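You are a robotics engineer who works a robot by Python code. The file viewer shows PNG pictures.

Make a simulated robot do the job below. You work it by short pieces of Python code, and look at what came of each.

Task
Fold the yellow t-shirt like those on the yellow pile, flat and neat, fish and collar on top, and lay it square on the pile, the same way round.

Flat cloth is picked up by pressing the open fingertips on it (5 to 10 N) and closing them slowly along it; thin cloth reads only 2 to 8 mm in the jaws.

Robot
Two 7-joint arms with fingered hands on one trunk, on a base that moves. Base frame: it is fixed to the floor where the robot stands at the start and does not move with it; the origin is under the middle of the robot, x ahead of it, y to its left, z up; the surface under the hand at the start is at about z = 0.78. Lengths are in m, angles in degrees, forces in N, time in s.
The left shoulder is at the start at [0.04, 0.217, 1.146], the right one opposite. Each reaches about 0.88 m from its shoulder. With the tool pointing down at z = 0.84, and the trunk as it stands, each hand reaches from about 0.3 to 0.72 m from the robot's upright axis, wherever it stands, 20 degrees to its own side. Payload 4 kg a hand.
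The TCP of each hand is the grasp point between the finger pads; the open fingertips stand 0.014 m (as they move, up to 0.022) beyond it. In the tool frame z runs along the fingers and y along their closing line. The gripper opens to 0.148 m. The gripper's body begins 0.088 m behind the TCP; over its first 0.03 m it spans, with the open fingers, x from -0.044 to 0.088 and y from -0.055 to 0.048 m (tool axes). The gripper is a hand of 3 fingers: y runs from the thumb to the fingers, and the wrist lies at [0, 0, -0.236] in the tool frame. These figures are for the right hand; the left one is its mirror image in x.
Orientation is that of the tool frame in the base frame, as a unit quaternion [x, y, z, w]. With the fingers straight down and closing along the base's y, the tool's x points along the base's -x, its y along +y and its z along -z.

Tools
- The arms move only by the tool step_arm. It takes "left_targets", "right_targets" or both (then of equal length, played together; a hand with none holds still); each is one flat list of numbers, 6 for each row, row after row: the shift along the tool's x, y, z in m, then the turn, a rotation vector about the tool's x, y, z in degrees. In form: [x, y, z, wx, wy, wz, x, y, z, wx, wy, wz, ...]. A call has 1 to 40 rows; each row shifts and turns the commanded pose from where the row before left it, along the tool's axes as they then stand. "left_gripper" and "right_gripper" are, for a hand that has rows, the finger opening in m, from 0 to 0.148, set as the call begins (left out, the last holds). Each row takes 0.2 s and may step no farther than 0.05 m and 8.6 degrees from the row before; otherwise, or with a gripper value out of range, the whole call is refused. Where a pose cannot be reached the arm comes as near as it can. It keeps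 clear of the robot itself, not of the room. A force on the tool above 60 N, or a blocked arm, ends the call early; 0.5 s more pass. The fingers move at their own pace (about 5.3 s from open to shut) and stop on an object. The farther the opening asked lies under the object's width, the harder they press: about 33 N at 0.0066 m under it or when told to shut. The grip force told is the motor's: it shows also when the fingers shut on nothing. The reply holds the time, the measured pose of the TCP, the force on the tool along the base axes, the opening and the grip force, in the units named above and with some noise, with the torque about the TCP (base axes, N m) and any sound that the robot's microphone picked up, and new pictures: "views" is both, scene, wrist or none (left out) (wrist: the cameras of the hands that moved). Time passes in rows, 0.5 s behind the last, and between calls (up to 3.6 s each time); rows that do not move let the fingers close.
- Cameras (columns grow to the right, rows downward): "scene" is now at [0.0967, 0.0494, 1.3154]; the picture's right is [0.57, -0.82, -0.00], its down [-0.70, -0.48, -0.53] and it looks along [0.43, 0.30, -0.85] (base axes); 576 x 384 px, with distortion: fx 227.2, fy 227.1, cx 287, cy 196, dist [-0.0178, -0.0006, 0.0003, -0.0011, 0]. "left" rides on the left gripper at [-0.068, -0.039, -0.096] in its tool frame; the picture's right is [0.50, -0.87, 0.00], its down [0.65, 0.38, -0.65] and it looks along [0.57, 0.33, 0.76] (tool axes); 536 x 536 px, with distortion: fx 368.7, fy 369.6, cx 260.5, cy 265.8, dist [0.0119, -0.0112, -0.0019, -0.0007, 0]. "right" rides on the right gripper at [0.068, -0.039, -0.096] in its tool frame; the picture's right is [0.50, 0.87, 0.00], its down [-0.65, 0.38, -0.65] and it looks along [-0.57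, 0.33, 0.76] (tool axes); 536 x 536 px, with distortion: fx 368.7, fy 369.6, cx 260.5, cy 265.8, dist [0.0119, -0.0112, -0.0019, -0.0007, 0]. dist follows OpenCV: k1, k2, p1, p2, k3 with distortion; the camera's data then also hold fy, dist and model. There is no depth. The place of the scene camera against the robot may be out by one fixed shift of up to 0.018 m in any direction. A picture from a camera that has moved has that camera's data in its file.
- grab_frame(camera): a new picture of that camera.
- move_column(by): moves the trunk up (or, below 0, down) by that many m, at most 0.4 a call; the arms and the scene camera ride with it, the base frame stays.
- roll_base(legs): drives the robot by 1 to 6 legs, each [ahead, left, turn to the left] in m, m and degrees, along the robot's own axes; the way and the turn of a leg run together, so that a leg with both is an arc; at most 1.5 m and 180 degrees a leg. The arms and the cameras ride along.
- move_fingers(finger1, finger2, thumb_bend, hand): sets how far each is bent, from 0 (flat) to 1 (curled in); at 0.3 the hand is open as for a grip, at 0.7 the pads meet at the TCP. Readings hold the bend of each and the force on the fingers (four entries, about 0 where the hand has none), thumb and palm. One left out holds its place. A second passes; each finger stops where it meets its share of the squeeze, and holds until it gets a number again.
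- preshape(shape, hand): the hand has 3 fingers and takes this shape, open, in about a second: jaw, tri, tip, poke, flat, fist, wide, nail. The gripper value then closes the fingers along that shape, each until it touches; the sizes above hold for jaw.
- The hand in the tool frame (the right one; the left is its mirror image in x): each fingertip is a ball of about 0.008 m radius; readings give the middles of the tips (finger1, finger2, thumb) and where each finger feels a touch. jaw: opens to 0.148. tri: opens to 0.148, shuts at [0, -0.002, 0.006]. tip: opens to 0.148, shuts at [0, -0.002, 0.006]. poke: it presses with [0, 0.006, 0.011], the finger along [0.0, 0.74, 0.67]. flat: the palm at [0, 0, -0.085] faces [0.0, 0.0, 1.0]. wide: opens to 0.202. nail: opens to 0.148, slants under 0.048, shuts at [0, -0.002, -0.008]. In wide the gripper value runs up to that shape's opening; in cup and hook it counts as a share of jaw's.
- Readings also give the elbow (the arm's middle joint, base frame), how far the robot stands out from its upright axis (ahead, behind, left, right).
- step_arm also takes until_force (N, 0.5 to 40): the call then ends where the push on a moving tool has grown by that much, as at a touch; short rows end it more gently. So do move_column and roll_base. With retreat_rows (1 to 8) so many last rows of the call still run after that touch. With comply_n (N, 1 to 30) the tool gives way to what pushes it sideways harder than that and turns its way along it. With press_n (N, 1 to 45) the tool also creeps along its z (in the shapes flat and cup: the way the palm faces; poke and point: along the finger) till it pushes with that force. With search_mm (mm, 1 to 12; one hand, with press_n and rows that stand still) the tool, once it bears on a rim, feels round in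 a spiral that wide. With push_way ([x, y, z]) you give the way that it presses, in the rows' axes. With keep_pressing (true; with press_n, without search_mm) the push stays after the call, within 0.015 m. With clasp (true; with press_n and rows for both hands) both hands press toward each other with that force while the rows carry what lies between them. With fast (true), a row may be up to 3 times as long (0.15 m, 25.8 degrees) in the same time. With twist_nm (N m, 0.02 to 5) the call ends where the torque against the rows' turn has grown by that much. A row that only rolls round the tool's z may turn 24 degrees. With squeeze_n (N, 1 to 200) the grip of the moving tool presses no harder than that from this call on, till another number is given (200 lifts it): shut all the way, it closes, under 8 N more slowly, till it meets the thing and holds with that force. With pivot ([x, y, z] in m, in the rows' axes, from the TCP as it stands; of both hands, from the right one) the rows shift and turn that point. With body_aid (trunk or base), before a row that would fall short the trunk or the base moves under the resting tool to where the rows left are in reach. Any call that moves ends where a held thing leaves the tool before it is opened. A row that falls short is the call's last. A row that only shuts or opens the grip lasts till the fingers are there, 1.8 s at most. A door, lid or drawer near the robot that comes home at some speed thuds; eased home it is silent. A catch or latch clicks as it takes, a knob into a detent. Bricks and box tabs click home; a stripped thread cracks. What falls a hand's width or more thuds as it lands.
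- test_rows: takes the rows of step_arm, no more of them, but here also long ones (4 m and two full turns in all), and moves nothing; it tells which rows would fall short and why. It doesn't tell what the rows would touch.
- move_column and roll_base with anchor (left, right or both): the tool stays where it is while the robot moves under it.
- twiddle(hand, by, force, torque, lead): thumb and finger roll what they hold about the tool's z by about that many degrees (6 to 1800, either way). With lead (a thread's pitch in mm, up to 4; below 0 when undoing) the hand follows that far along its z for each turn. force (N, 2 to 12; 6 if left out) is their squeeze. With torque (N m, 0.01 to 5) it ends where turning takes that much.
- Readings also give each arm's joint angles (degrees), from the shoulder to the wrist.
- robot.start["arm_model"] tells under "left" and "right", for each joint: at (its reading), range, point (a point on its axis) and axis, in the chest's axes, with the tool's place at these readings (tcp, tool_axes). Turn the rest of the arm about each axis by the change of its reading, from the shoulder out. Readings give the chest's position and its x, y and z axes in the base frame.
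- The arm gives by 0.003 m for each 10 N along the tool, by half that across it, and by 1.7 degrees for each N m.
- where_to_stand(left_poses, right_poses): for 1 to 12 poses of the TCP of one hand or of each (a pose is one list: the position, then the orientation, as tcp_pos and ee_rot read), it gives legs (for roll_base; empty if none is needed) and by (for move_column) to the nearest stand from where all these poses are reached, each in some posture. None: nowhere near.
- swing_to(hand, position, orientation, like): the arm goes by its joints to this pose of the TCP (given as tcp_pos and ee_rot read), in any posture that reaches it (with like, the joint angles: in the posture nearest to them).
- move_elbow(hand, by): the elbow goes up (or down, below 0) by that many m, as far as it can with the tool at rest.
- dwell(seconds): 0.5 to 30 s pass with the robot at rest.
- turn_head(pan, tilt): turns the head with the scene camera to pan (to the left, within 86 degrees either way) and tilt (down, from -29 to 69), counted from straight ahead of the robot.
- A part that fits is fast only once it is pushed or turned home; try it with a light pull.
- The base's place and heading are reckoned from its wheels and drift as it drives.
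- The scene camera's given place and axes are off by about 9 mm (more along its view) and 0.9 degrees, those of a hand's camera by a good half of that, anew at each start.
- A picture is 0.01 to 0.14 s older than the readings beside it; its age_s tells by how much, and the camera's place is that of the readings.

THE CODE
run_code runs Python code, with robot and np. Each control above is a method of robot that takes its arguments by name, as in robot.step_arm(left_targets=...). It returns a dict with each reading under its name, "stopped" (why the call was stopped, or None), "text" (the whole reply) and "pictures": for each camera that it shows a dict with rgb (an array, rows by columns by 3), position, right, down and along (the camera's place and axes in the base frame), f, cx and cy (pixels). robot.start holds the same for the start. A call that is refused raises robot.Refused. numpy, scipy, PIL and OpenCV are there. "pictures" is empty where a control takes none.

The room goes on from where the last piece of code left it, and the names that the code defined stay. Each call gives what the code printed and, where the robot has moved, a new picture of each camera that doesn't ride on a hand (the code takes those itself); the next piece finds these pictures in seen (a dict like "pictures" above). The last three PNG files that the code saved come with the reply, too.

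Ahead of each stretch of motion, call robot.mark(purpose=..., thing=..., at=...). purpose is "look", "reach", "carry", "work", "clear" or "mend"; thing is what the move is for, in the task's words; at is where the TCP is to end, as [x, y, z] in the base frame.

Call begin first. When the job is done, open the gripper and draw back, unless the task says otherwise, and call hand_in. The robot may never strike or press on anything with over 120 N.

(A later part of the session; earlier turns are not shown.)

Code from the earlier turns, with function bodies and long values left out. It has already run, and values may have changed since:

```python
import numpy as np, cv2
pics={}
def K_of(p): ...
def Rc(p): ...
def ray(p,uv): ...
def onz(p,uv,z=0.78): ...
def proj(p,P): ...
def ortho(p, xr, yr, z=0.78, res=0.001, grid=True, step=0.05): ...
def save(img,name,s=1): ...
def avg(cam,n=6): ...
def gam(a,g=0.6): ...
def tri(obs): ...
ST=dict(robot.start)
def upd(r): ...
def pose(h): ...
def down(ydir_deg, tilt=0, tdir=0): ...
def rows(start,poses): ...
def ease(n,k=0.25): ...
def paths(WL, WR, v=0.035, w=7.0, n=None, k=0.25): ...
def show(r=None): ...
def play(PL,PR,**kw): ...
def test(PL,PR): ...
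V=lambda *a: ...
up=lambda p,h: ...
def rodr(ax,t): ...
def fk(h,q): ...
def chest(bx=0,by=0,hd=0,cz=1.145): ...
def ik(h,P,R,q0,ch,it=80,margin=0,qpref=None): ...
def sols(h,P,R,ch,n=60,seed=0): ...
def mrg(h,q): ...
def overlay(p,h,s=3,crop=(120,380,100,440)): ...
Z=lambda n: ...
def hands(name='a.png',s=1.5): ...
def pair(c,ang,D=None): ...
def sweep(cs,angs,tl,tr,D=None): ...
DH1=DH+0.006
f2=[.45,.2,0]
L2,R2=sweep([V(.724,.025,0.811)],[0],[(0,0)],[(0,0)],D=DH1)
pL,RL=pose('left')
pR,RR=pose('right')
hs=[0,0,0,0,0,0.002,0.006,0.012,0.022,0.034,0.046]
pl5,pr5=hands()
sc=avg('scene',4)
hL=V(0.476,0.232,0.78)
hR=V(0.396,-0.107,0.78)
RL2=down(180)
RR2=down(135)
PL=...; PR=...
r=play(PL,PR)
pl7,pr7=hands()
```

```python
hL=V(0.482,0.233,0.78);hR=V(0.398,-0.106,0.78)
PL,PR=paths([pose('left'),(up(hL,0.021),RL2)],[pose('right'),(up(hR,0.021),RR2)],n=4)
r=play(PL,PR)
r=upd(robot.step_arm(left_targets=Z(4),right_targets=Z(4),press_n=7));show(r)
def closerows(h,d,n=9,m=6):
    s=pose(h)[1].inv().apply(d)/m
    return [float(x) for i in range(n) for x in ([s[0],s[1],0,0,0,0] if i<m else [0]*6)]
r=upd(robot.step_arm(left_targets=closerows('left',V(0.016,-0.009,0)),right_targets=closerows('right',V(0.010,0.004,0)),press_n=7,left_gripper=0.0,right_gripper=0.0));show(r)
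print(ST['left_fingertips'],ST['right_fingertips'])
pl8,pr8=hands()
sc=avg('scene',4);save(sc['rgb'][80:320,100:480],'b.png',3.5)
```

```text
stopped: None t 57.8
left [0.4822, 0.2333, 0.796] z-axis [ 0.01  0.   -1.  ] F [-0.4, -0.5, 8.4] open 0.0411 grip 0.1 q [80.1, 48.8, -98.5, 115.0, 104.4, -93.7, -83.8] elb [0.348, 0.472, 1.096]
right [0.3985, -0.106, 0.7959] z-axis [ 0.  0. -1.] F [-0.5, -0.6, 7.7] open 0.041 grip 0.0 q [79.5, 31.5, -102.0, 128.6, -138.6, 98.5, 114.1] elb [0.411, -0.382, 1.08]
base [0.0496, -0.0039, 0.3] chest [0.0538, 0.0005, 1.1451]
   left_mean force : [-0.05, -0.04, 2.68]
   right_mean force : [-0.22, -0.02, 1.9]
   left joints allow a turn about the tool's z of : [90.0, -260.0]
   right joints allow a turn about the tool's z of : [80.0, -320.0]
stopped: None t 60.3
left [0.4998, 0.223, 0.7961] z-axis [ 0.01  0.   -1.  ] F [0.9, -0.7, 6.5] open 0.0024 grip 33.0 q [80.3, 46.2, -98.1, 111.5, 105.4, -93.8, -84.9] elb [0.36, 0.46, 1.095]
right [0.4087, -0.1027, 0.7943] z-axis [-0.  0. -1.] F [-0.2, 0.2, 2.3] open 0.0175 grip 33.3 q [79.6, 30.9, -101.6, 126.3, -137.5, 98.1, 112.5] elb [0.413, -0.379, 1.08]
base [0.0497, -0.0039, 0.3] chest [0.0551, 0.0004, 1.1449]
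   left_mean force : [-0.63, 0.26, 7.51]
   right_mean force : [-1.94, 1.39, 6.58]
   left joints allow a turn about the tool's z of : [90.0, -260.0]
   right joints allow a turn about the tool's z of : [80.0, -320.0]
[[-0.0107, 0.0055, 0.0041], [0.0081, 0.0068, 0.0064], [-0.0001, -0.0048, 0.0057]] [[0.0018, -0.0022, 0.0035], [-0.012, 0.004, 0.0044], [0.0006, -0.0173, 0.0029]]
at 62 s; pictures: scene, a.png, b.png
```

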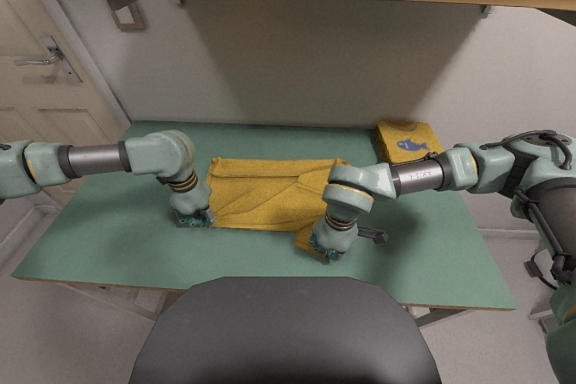

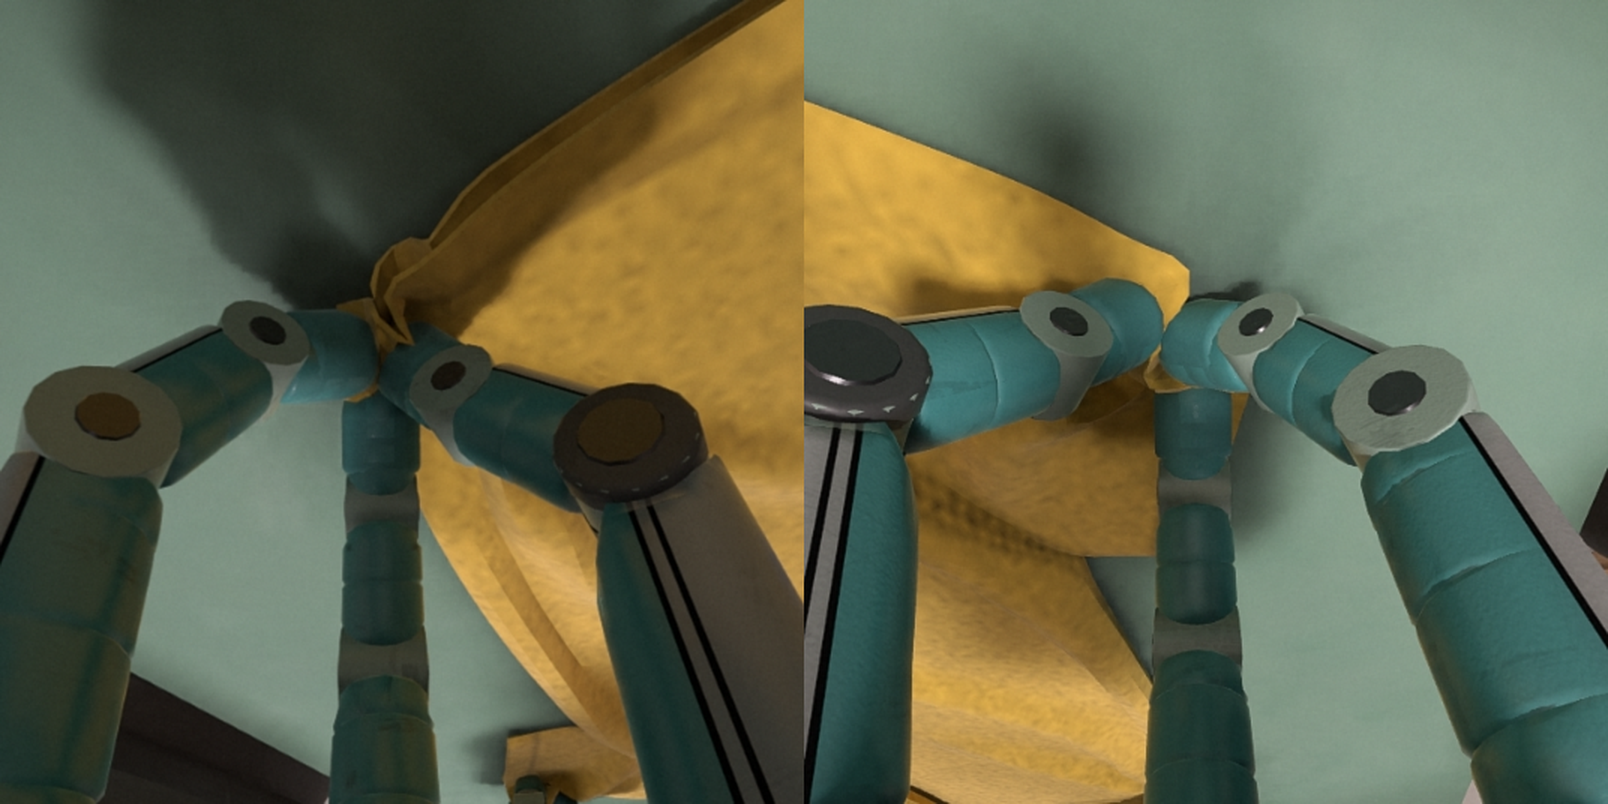

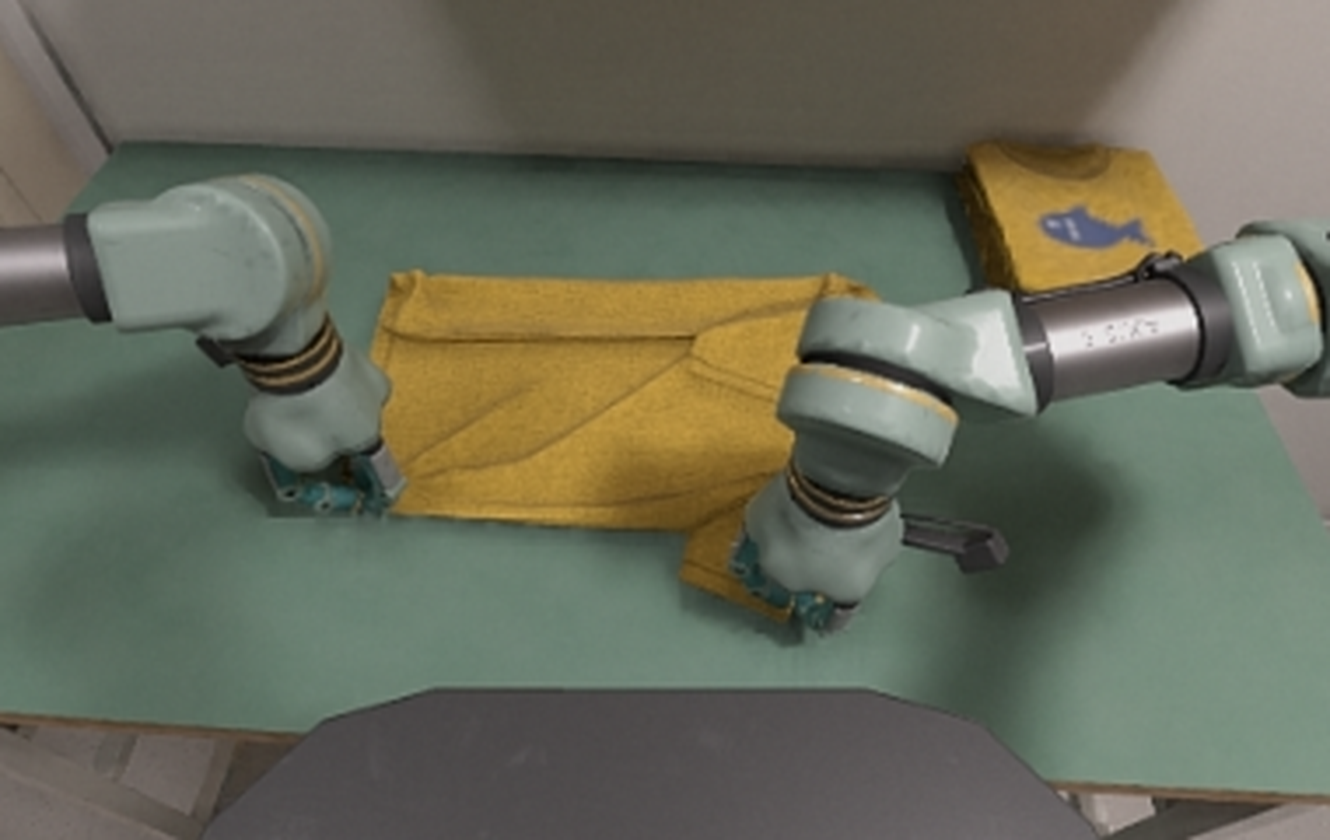

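```python
robot.mark(purpose='work',thing='yellow t-shirt: fold the second side over the back',at=[0.68,-0.103,0.82])
pL,RL=pose('left');pR,RR=pose('right')
def arc(p0,x1,z1,h,t):
    xm=(p0[0]+x1)/2;a=(x1-p0[0])/2
    return V(xm-a*np.cos(t),p0[1],p0[2]+(z1-p0[2])*t/np.pi+h*np.sin(t))
aL=lambda t:(arc(V(pL[0],pL[1],0.797),0.586,0.816,0.034,t),down(180,15*t/np.pi,180))
aR=lambda t:(arc(V(pR[0],pR[1],0.797),0.682,0.820,0.102,t),down(135,6*t/np.pi,180))
ts=np.linspace(0,np.pi*0.55,6)[1:]
PL,PR=paths([pose('left')]+[aL(t) for t in ts],[pose('right')]+[aR(t) for t in ts],v=0.02)
r=play(PL,PR);show(r)
pl8,pr8=hands()
sc=avg('scene',4);save(sc['rgb'][80:320,100:480],'b.png',3.5)
```

```text
stopped: None t 65.2
left [0.5483, 0.2247, 0.8382] z-axis [-0.15  0.   -0.99] F [-0.2, -0.5, -0.3] open 0.0024 grip 33.3 q [86.6, 39.3, -97.8, 92.4, 125.6, -103.0, -95.2] elb [0.391, 0.425, 1.124]
right [0.5661, -0.1014, 0.9102] z-axis [-0.05 -0.01 -1.  ] F [-0.4, -0.3, -0.5] open 0.0179 grip 33.2 q [94.7, 24.8, -96.7, 91.6, -116.5, 104.6, 78.1] elb [0.434, -0.342, 1.17]
base [0.0496, -0.0039, 0.3] chest [0.0564, 0.0008, 1.1449]
   left joints allow a turn about the tool's z of : [110.0, -290.0]
   right joints allow a turn about the tool's z of : [120.0, -250.0]
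at 66 s; pictures: scene, a.png, b.png
```

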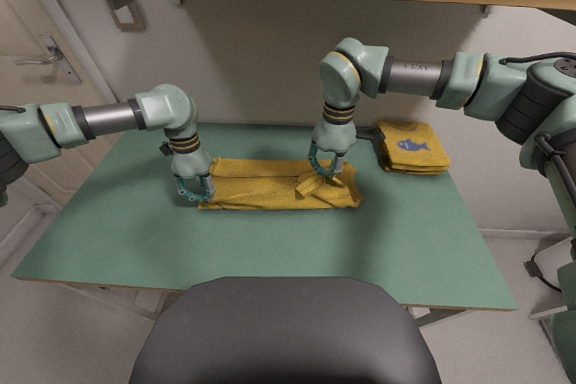

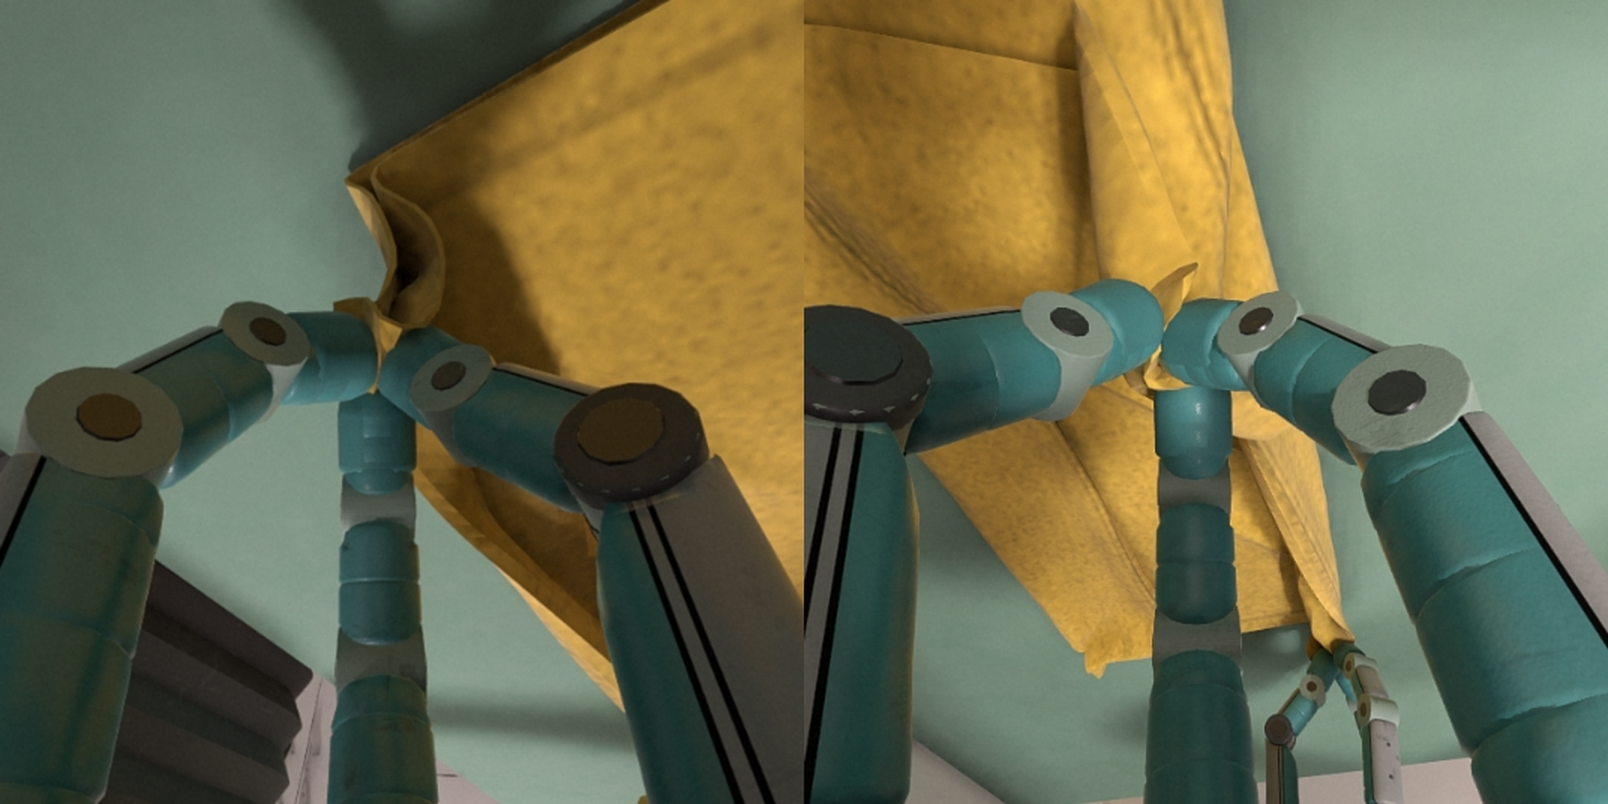

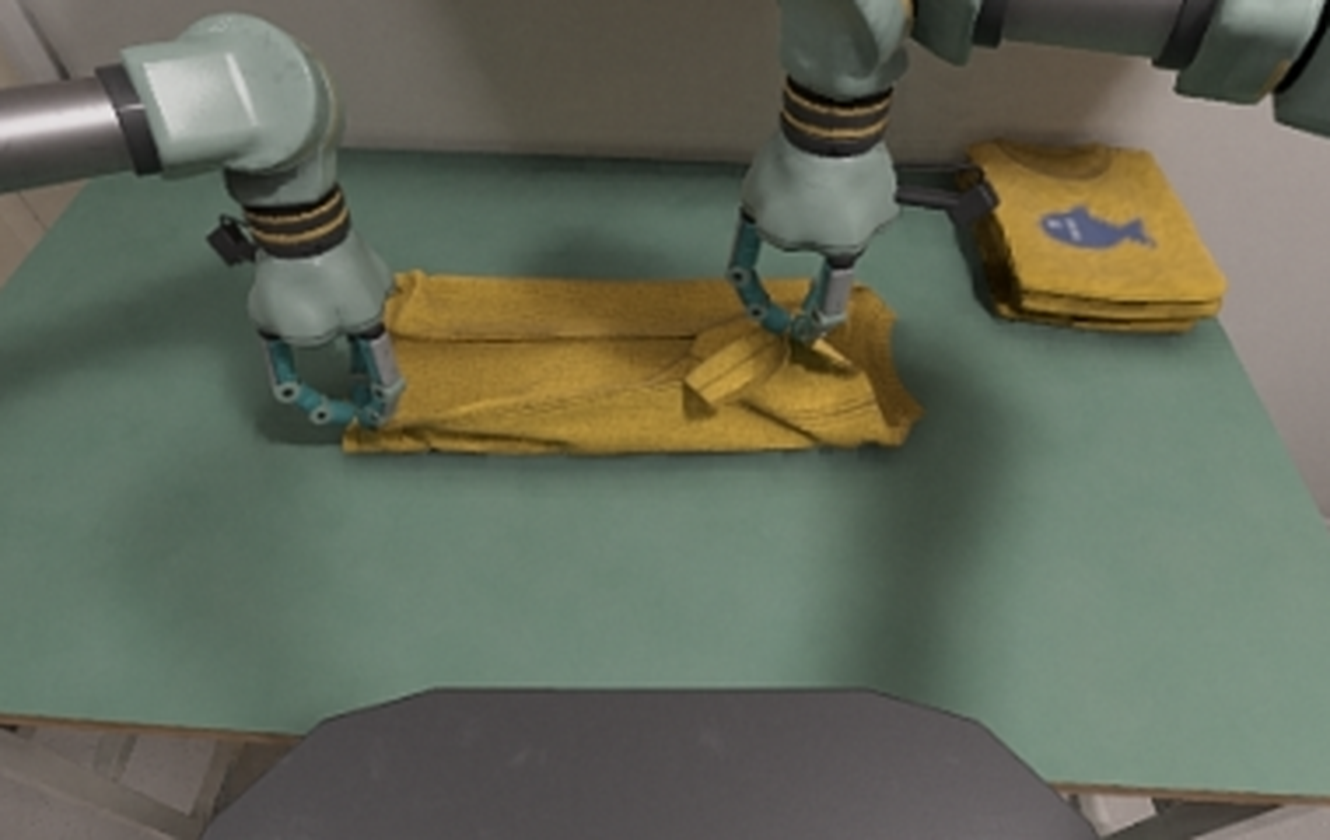

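```python
print(onz(sc,np.array([[345,452],[560,453],[780,448],[900,444]])/3.5+[100,80],0.785).round(3))
ts=np.linspace(np.pi*0.55,np.pi*0.95,5)[1:]
PL,PR=paths([pose('left')]+[aL(t) for t in ts],[pose('right')]+[aR(t) for t in ts],v=0.02)
r=play(PL,PR);show(r)
pl8,pr8=hands()
sc=avg('scene',4);save(sc['rgb'][120:240,170:400],'b.png',6)
save(ortho(sc,(0.48,0.80),(-0.28,0.32),z=0.787,res=0.0005,step=0.02),'c.png')
```

```text
[[ 0.54   0.256  0.785]
 [ 0.539  0.079  0.785]
 [ 0.544 -0.102  0.785]
 [ 0.549 -0.202  0.785]]
stopped: None t 69.0
left [0.5855, 0.2231, 0.8201] z-axis [-0.25 -0.   -0.97] F [0.5, -0.6, 0.0] open 0.0024 grip 33.6 q [84.1, 31.6, -97.2, 73.0, 132.2, -108.2, -104.2] elb [0.415, 0.383, 1.108]
right [0.6803, -0.1027, 0.8346] z-axis [-0.1   0.   -0.99] F [0.0, 0.3, -0.5] open 0.0179 grip 33.2 q [86.8, 7.6, -101.2, 42.5, -111.7, 101.5, 47.8] elb [0.456, -0.235, 1.119]
base [0.0496, -0.0039, 0.3] chest [0.0569, 0.0009, 1.1449]
   left joints allow a turn about the tool's z of : [100.0, -300.0]
   right joints allow a turn about the tool's z of : [130.0, -220.0]
at 69 s; pictures: scene, a.png, b.png, c.png
```

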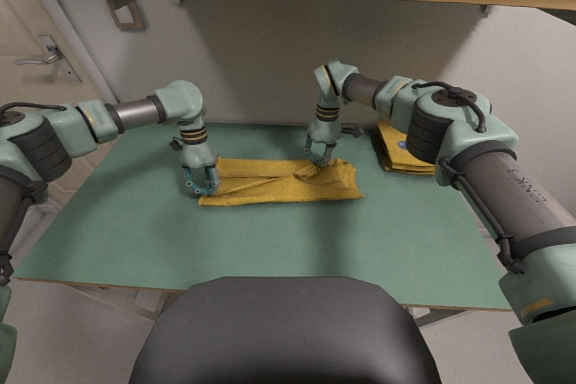

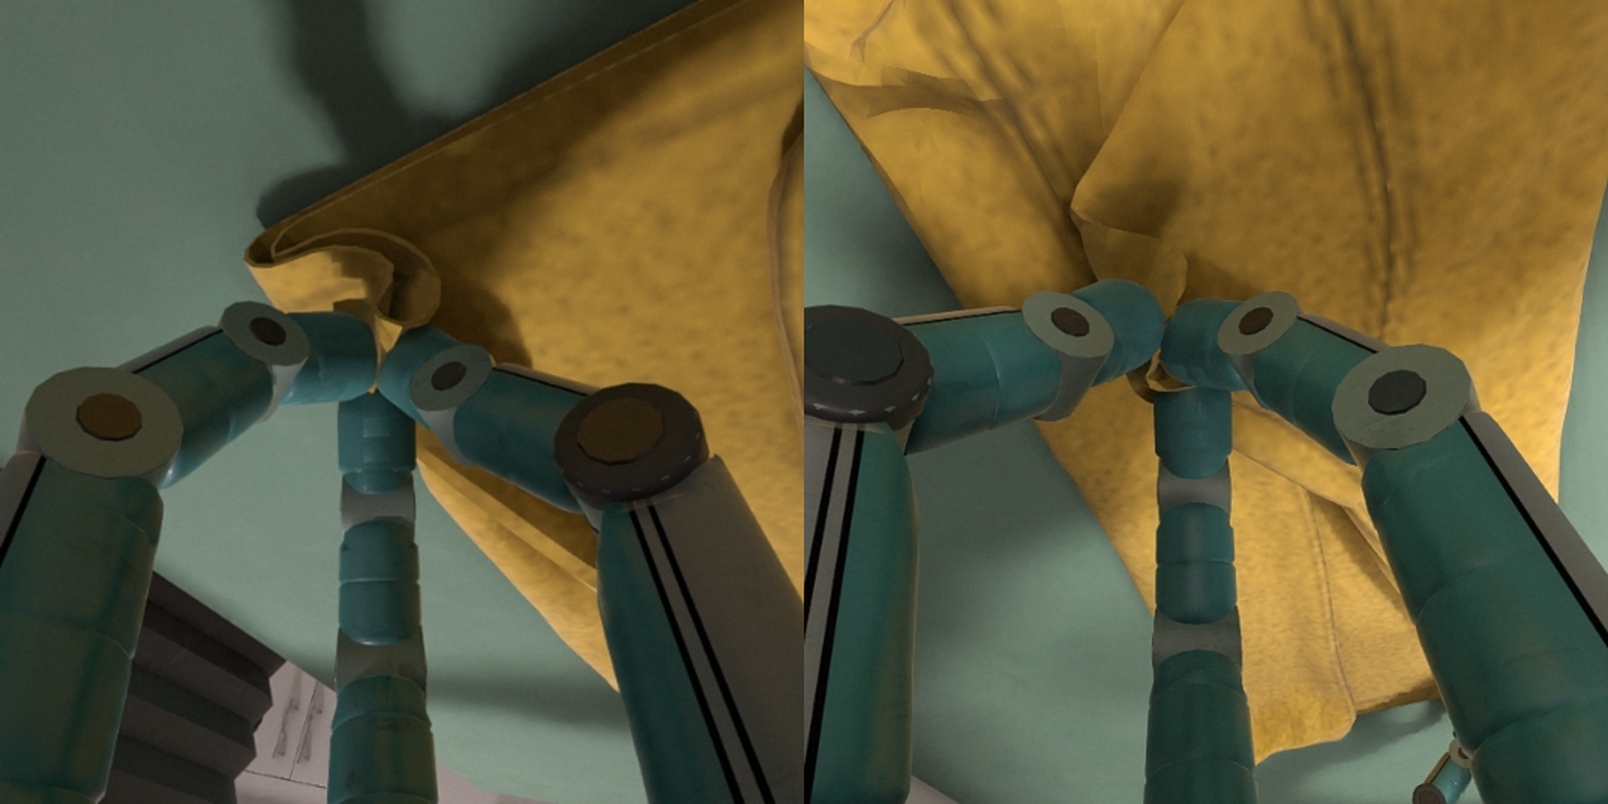

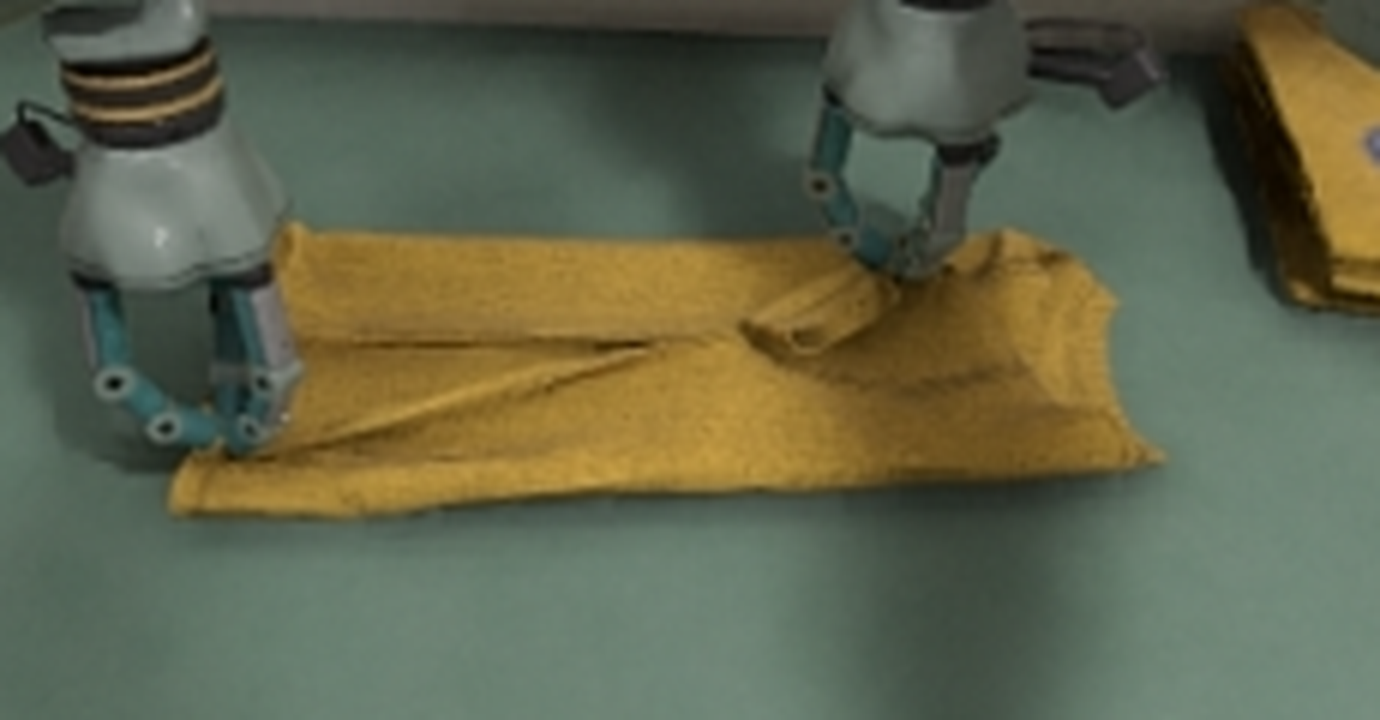

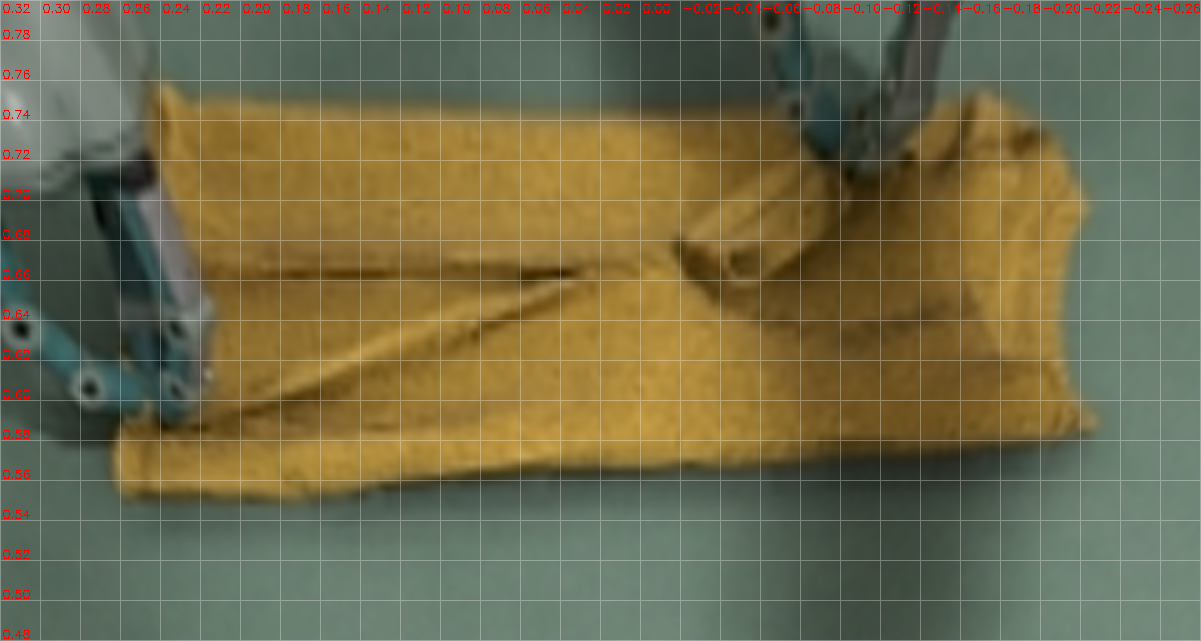

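```python
robot.mark(purpose='mend',thing='yellow t-shirt: second fold lay too far in at the collar',at=[0.645,-0.12,0.825])
WL=[pose('left'),(V(0.565,0.224,0.836),down(180,10,180)),(V(0.545,0.225,0.841),down(180,7,180)),(V(0.530,0.225,0.836),down(180,5,180))]
WR=[pose('right'),(V(0.62,-0.108,0.89),down(135,3,180)),(V(0.55,-0.112,0.918),down(135)),(V(0.495,-0.112,0.897),down(135))]
PL,PR=paths(WL,WR,v=0.022)
r=play(PL,PR);show(r)
sc=avg('scene',4);save(sc['rgb'][120:260,170:400],'b.png',6)
save(ortho(sc,(0.44,0.80),(-0.28,0.32),z=0.787,res=0.0005,step=0.02),'c.png')
pl8,pr8=hands()
```

```text
stopped: None t 72.8
left [0.5303, 0.2247, 0.8364] z-axis [-0.09 -0.   -1.  ] F [0.8, 0.2, -0.3] open 0.0024 grip 32.8 q [85.6, 42.8, -96.7, 100.7, 120.2, -100.5, -91.2] elb [0.377, 0.443, 1.12]
right [0.4944, -0.1119, 0.8978] z-axis [-0.01 -0.   -1.  ] F [1.0, 0.4, -0.6] open 0.0177 grip 32.9 q [93.2, 31.3, -96.1, 112.6, -121.1, 102.6, 94.3] elb [0.418, -0.38, 1.161]
base [0.0496, -0.0039, 0.3] chest [0.056, 0.0006, 1.1449]
   left joints allow a turn about the tool's z of : [110.0, -290.0]
   right joints allow a turn about the tool's z of : [110.0, -270.0]
at 74 s; pictures: scene, b.png, c.png, a.png
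```

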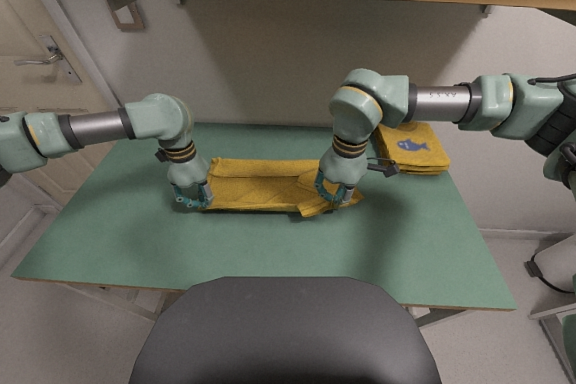

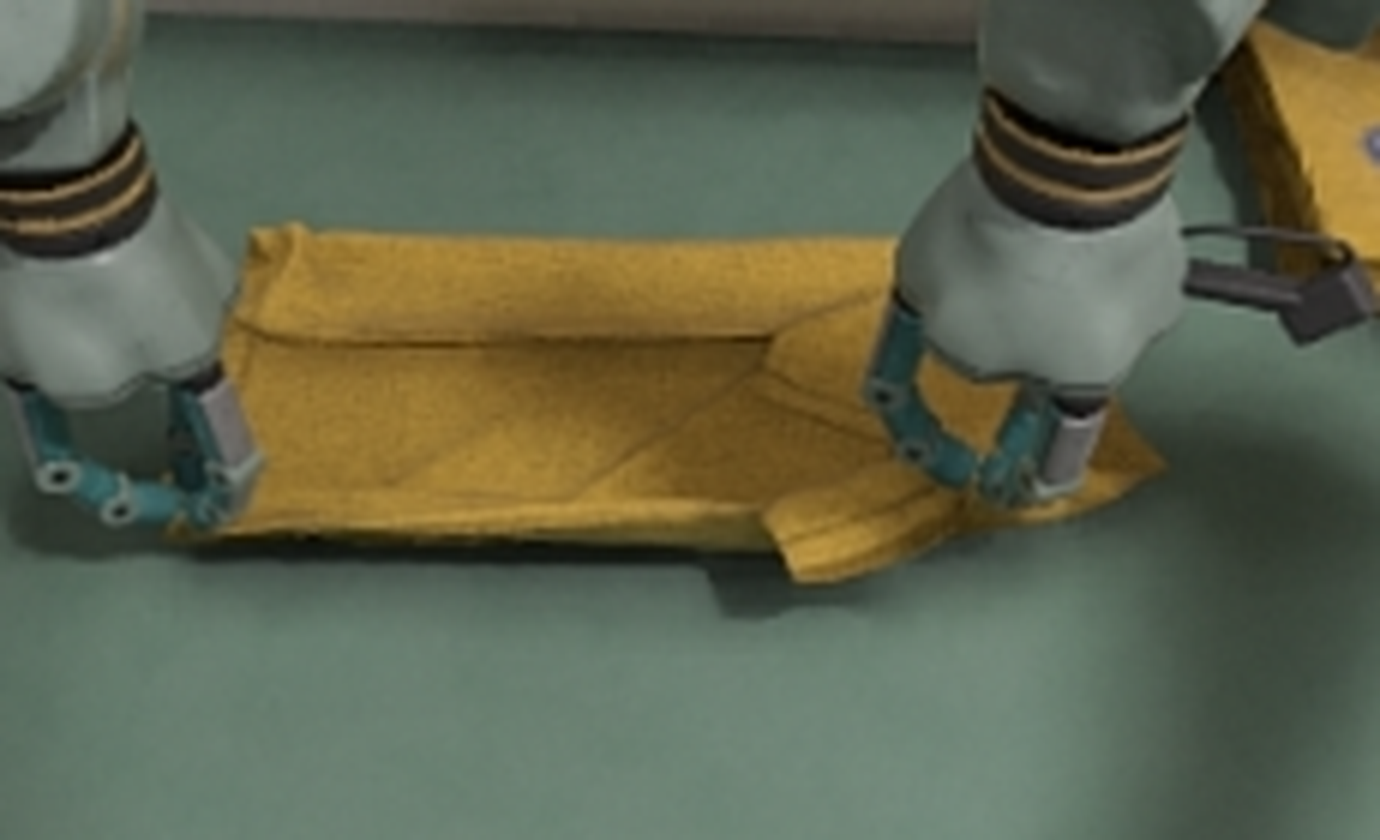

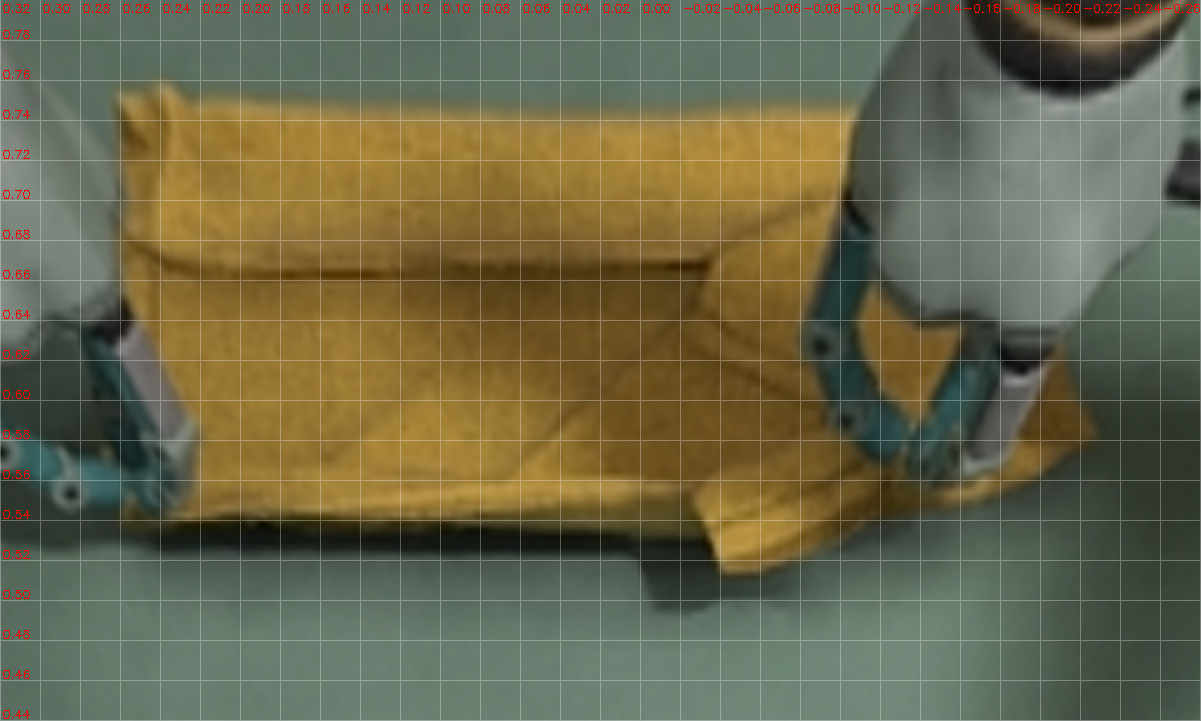

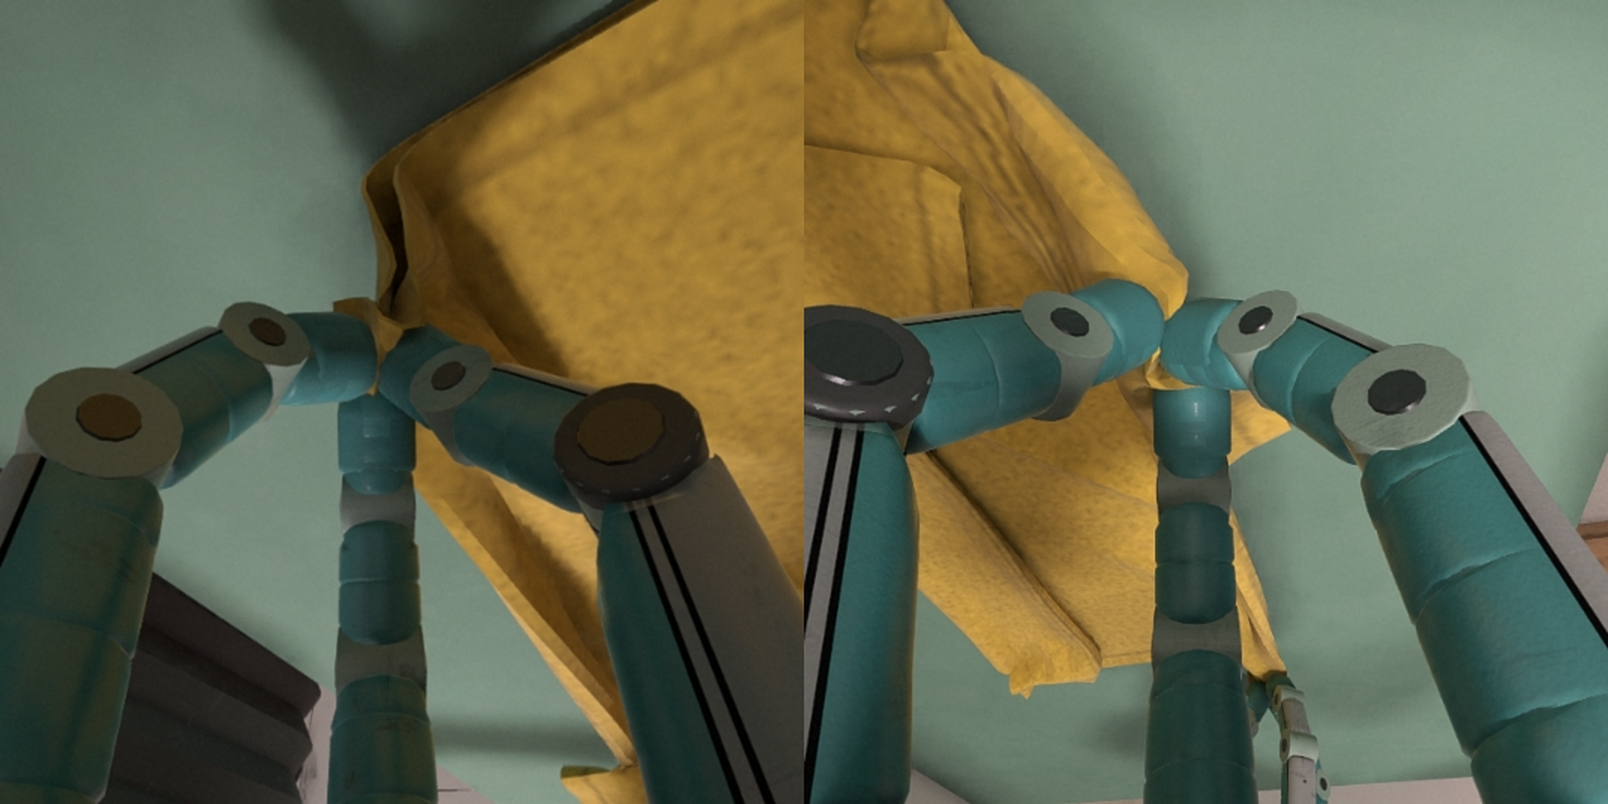

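```python
robot.mark(purpose='work',thing='yellow t-shirt: fold the second side over the back',at=[0.648,-0.125,0.822])
WL=[pose('left'),(V(0.548,0.224,0.838),down(180,8,180)),(V(0.567,0.224,0.832),down(180,11,180)),(V(0.579,0.224,0.823),down(180,13,180)),(V(0.584,0.224,0.815),down(180,15,180))]
WR=[pose('right'),(V(0.55,-0.122,0.886),down(135,2,180)),(V(0.60,-0.125,0.868),down(135,5,180)),(V(0.635,-0.125,0.840),down(135,8,180)),(V(0.648,-0.125,0.823),down(135,10,180))]
PL,PR=paths(WL,WR,v=0.02)
r=play(PL,PR);show(r)
sc=avg('scene',4);save(sc['rgb'][120:240,170:400],'b.png',6)
save(ortho(sc,(0.48,0.80),(-0.28,0.32),z=0.787,res=0.0005,step=0.02),'c.png')
pl8,pr8=hands()
```

```text
stopped: None t 77.2
left [0.5843, 0.2248, 0.8152] z-axis [-0.26  0.   -0.97] F [0.5, -0.7, -0.3] open 0.0024 grip 33.3 q [83.3, 31.3, -96.8, 72.1, 132.2, -109.0, -104.7] elb [0.415, 0.381, 1.104]
right [0.6491, -0.125, 0.8237] z-axis [-0.17  0.   -0.99] F [0.0, 1.1, -0.2] open 0.0175 grip 32.9 q [86.5, 13.7, -102.1, 52.7, -110.5, 102.1, 51.1] elb [0.451, -0.274, 1.117]
base [0.0496, -0.0039, 0.3] chest [0.0569, 0.0008, 1.1449]
   left joints allow a turn about the tool's z of : [100.0, -300.0]
   right joints allow a turn about the tool's z of : [130.0, -220.0]
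at 79 s; pictures: scene, b.png, c.png, a.png
```

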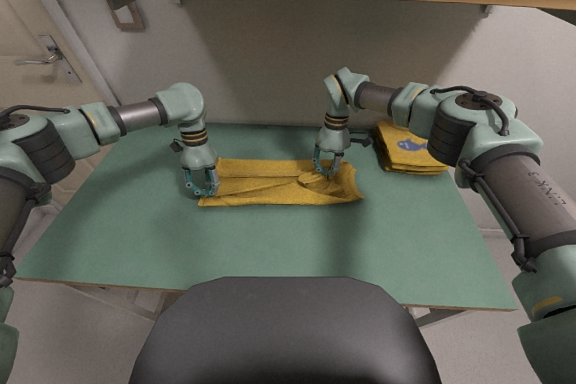

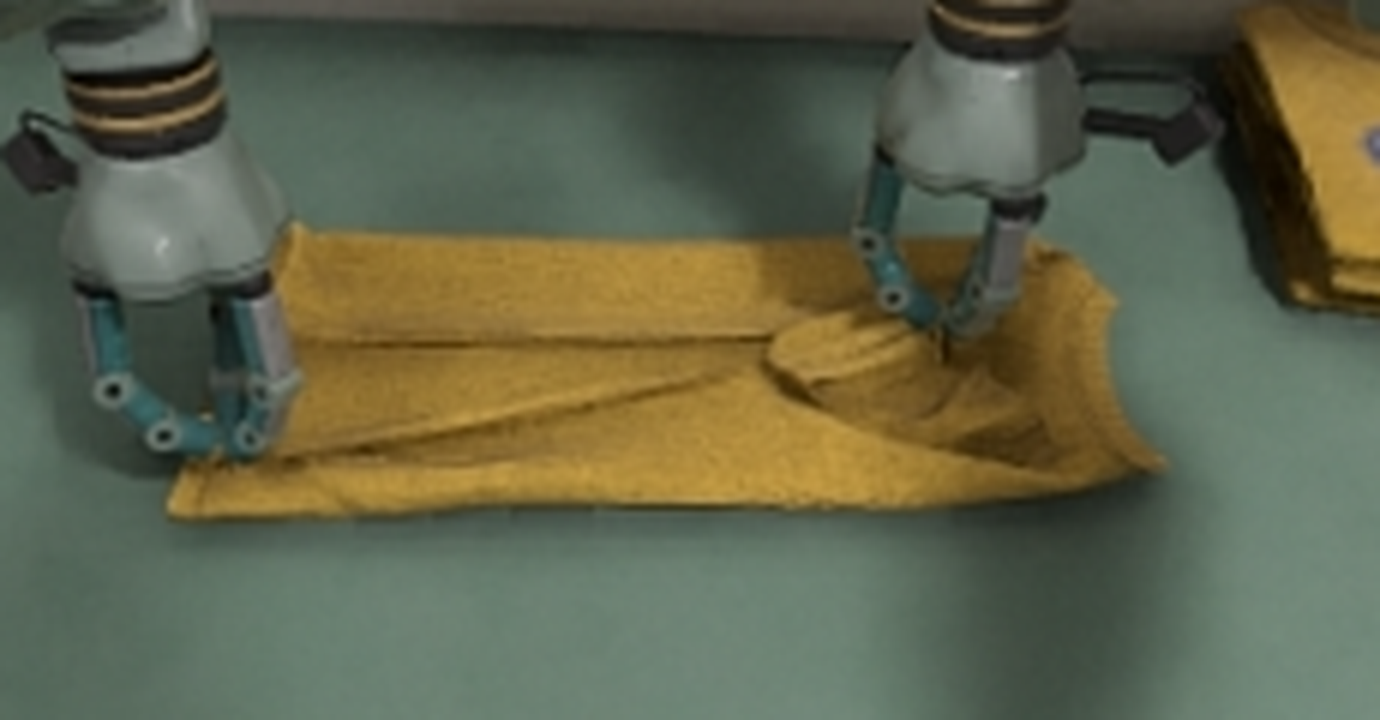

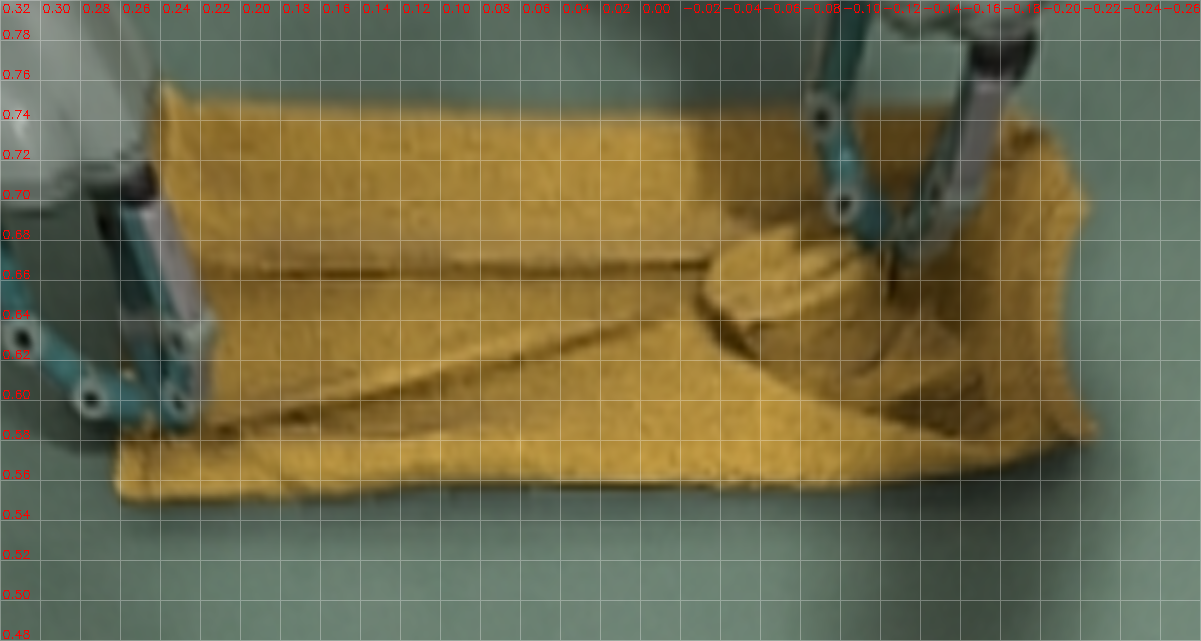

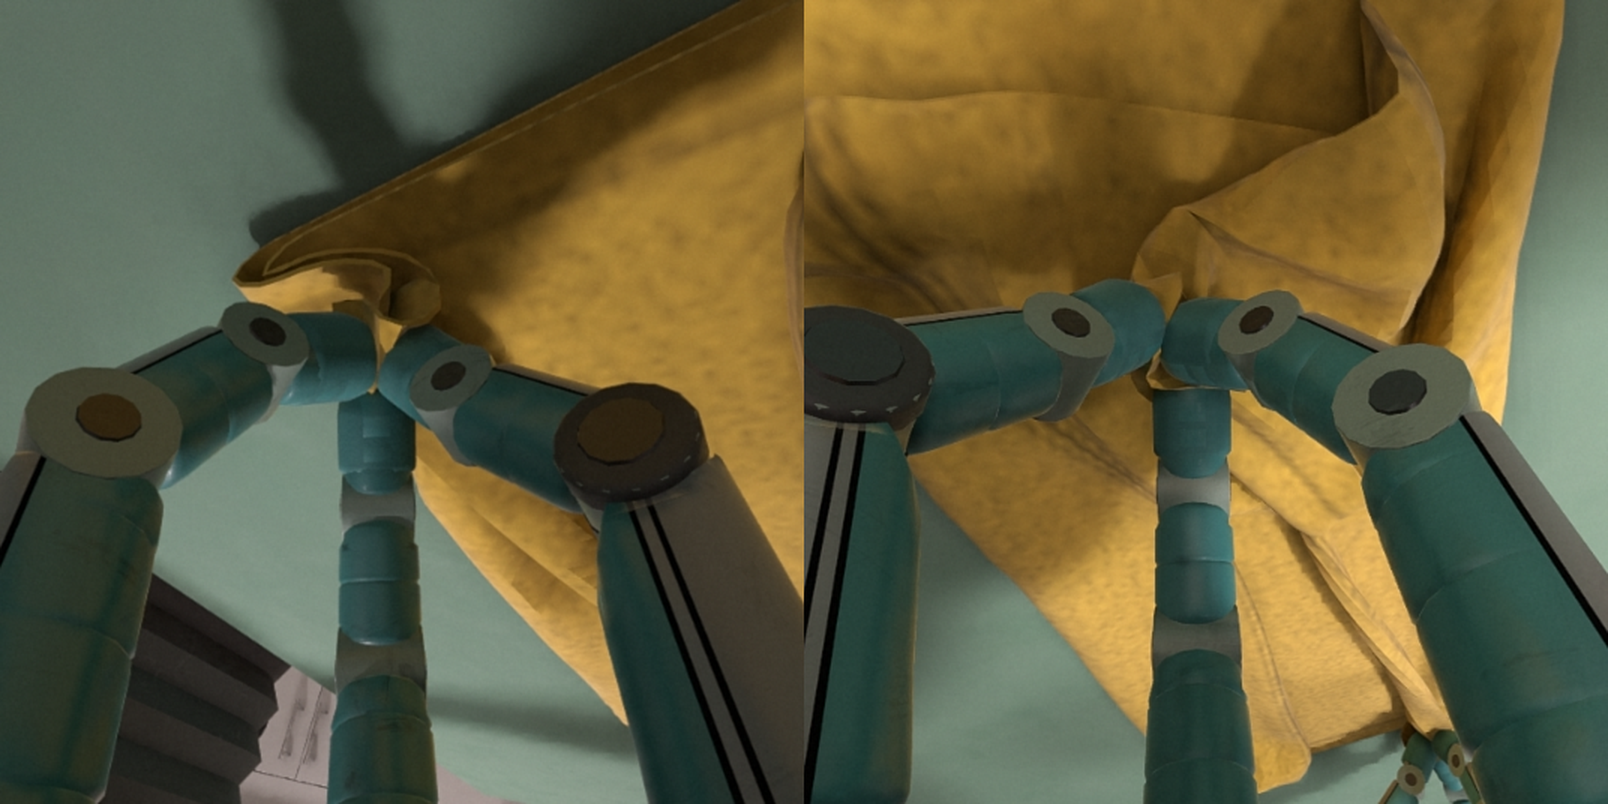

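```python
robot.mark(purpose='mend',thing='yellow t-shirt: shoulder corner of the second fold',at=[0.44,-0.114,0.83])
WL=[pose('left'),(V(0.565,0.224,0.834),down(180,10,180)),(V(0.545,0.225,0.839),down(180,7,180)),(V(0.528,0.225,0.834),down(180,5,180)),(V(0.514,0.225,0.824),down(180,3,180))]
WR=[pose('right'),(V(0.605,-0.12,0.88),down(135,5,180)),(V(0.545,-0.116,0.902),down(135)),(V(0.48,-0.114,0.878),down(135)),(V(0.436,-0.114,0.828),down(135))]
PL,PR=paths(WL,WR,v=0.024)
r=play(PL,PR);show(r)
sc=avg('scene',4);save(sc['rgb'][120:280,170:400],'b.png',6)
pl8,pr8=hands()
```

```text
stopped: None t 82.0
left [0.5141, 0.2247, 0.8239] z-axis [-0.06  0.   -1.  ] F [0.2, -0.2, 0.2] open 0.0024 grip 32.9 q [84.2, 44.6, -97.7, 106.1, 114.9, -97.6, -88.3] elb [0.37, 0.452, 1.115]
right [0.4358, -0.114, 0.8283] z-axis [-0. -0. -1.] F [0.3, -0.1, -0.1] open 0.0173 grip 32.8 q [84.4, 32.8, -99.9, 123.5, -131.2, 98.5, 106.9] elb [0.412, -0.389, 1.111]
base [0.0496, -0.0039, 0.3] chest [0.0557, 0.0006, 1.1469]
   left joints allow a turn about the tool's z of : [90.0, -280.0]
   right joints allow a turn about the tool's z of : [90.0, -300.0]
at 82 s; pictures: scene, b.png, a.png
```

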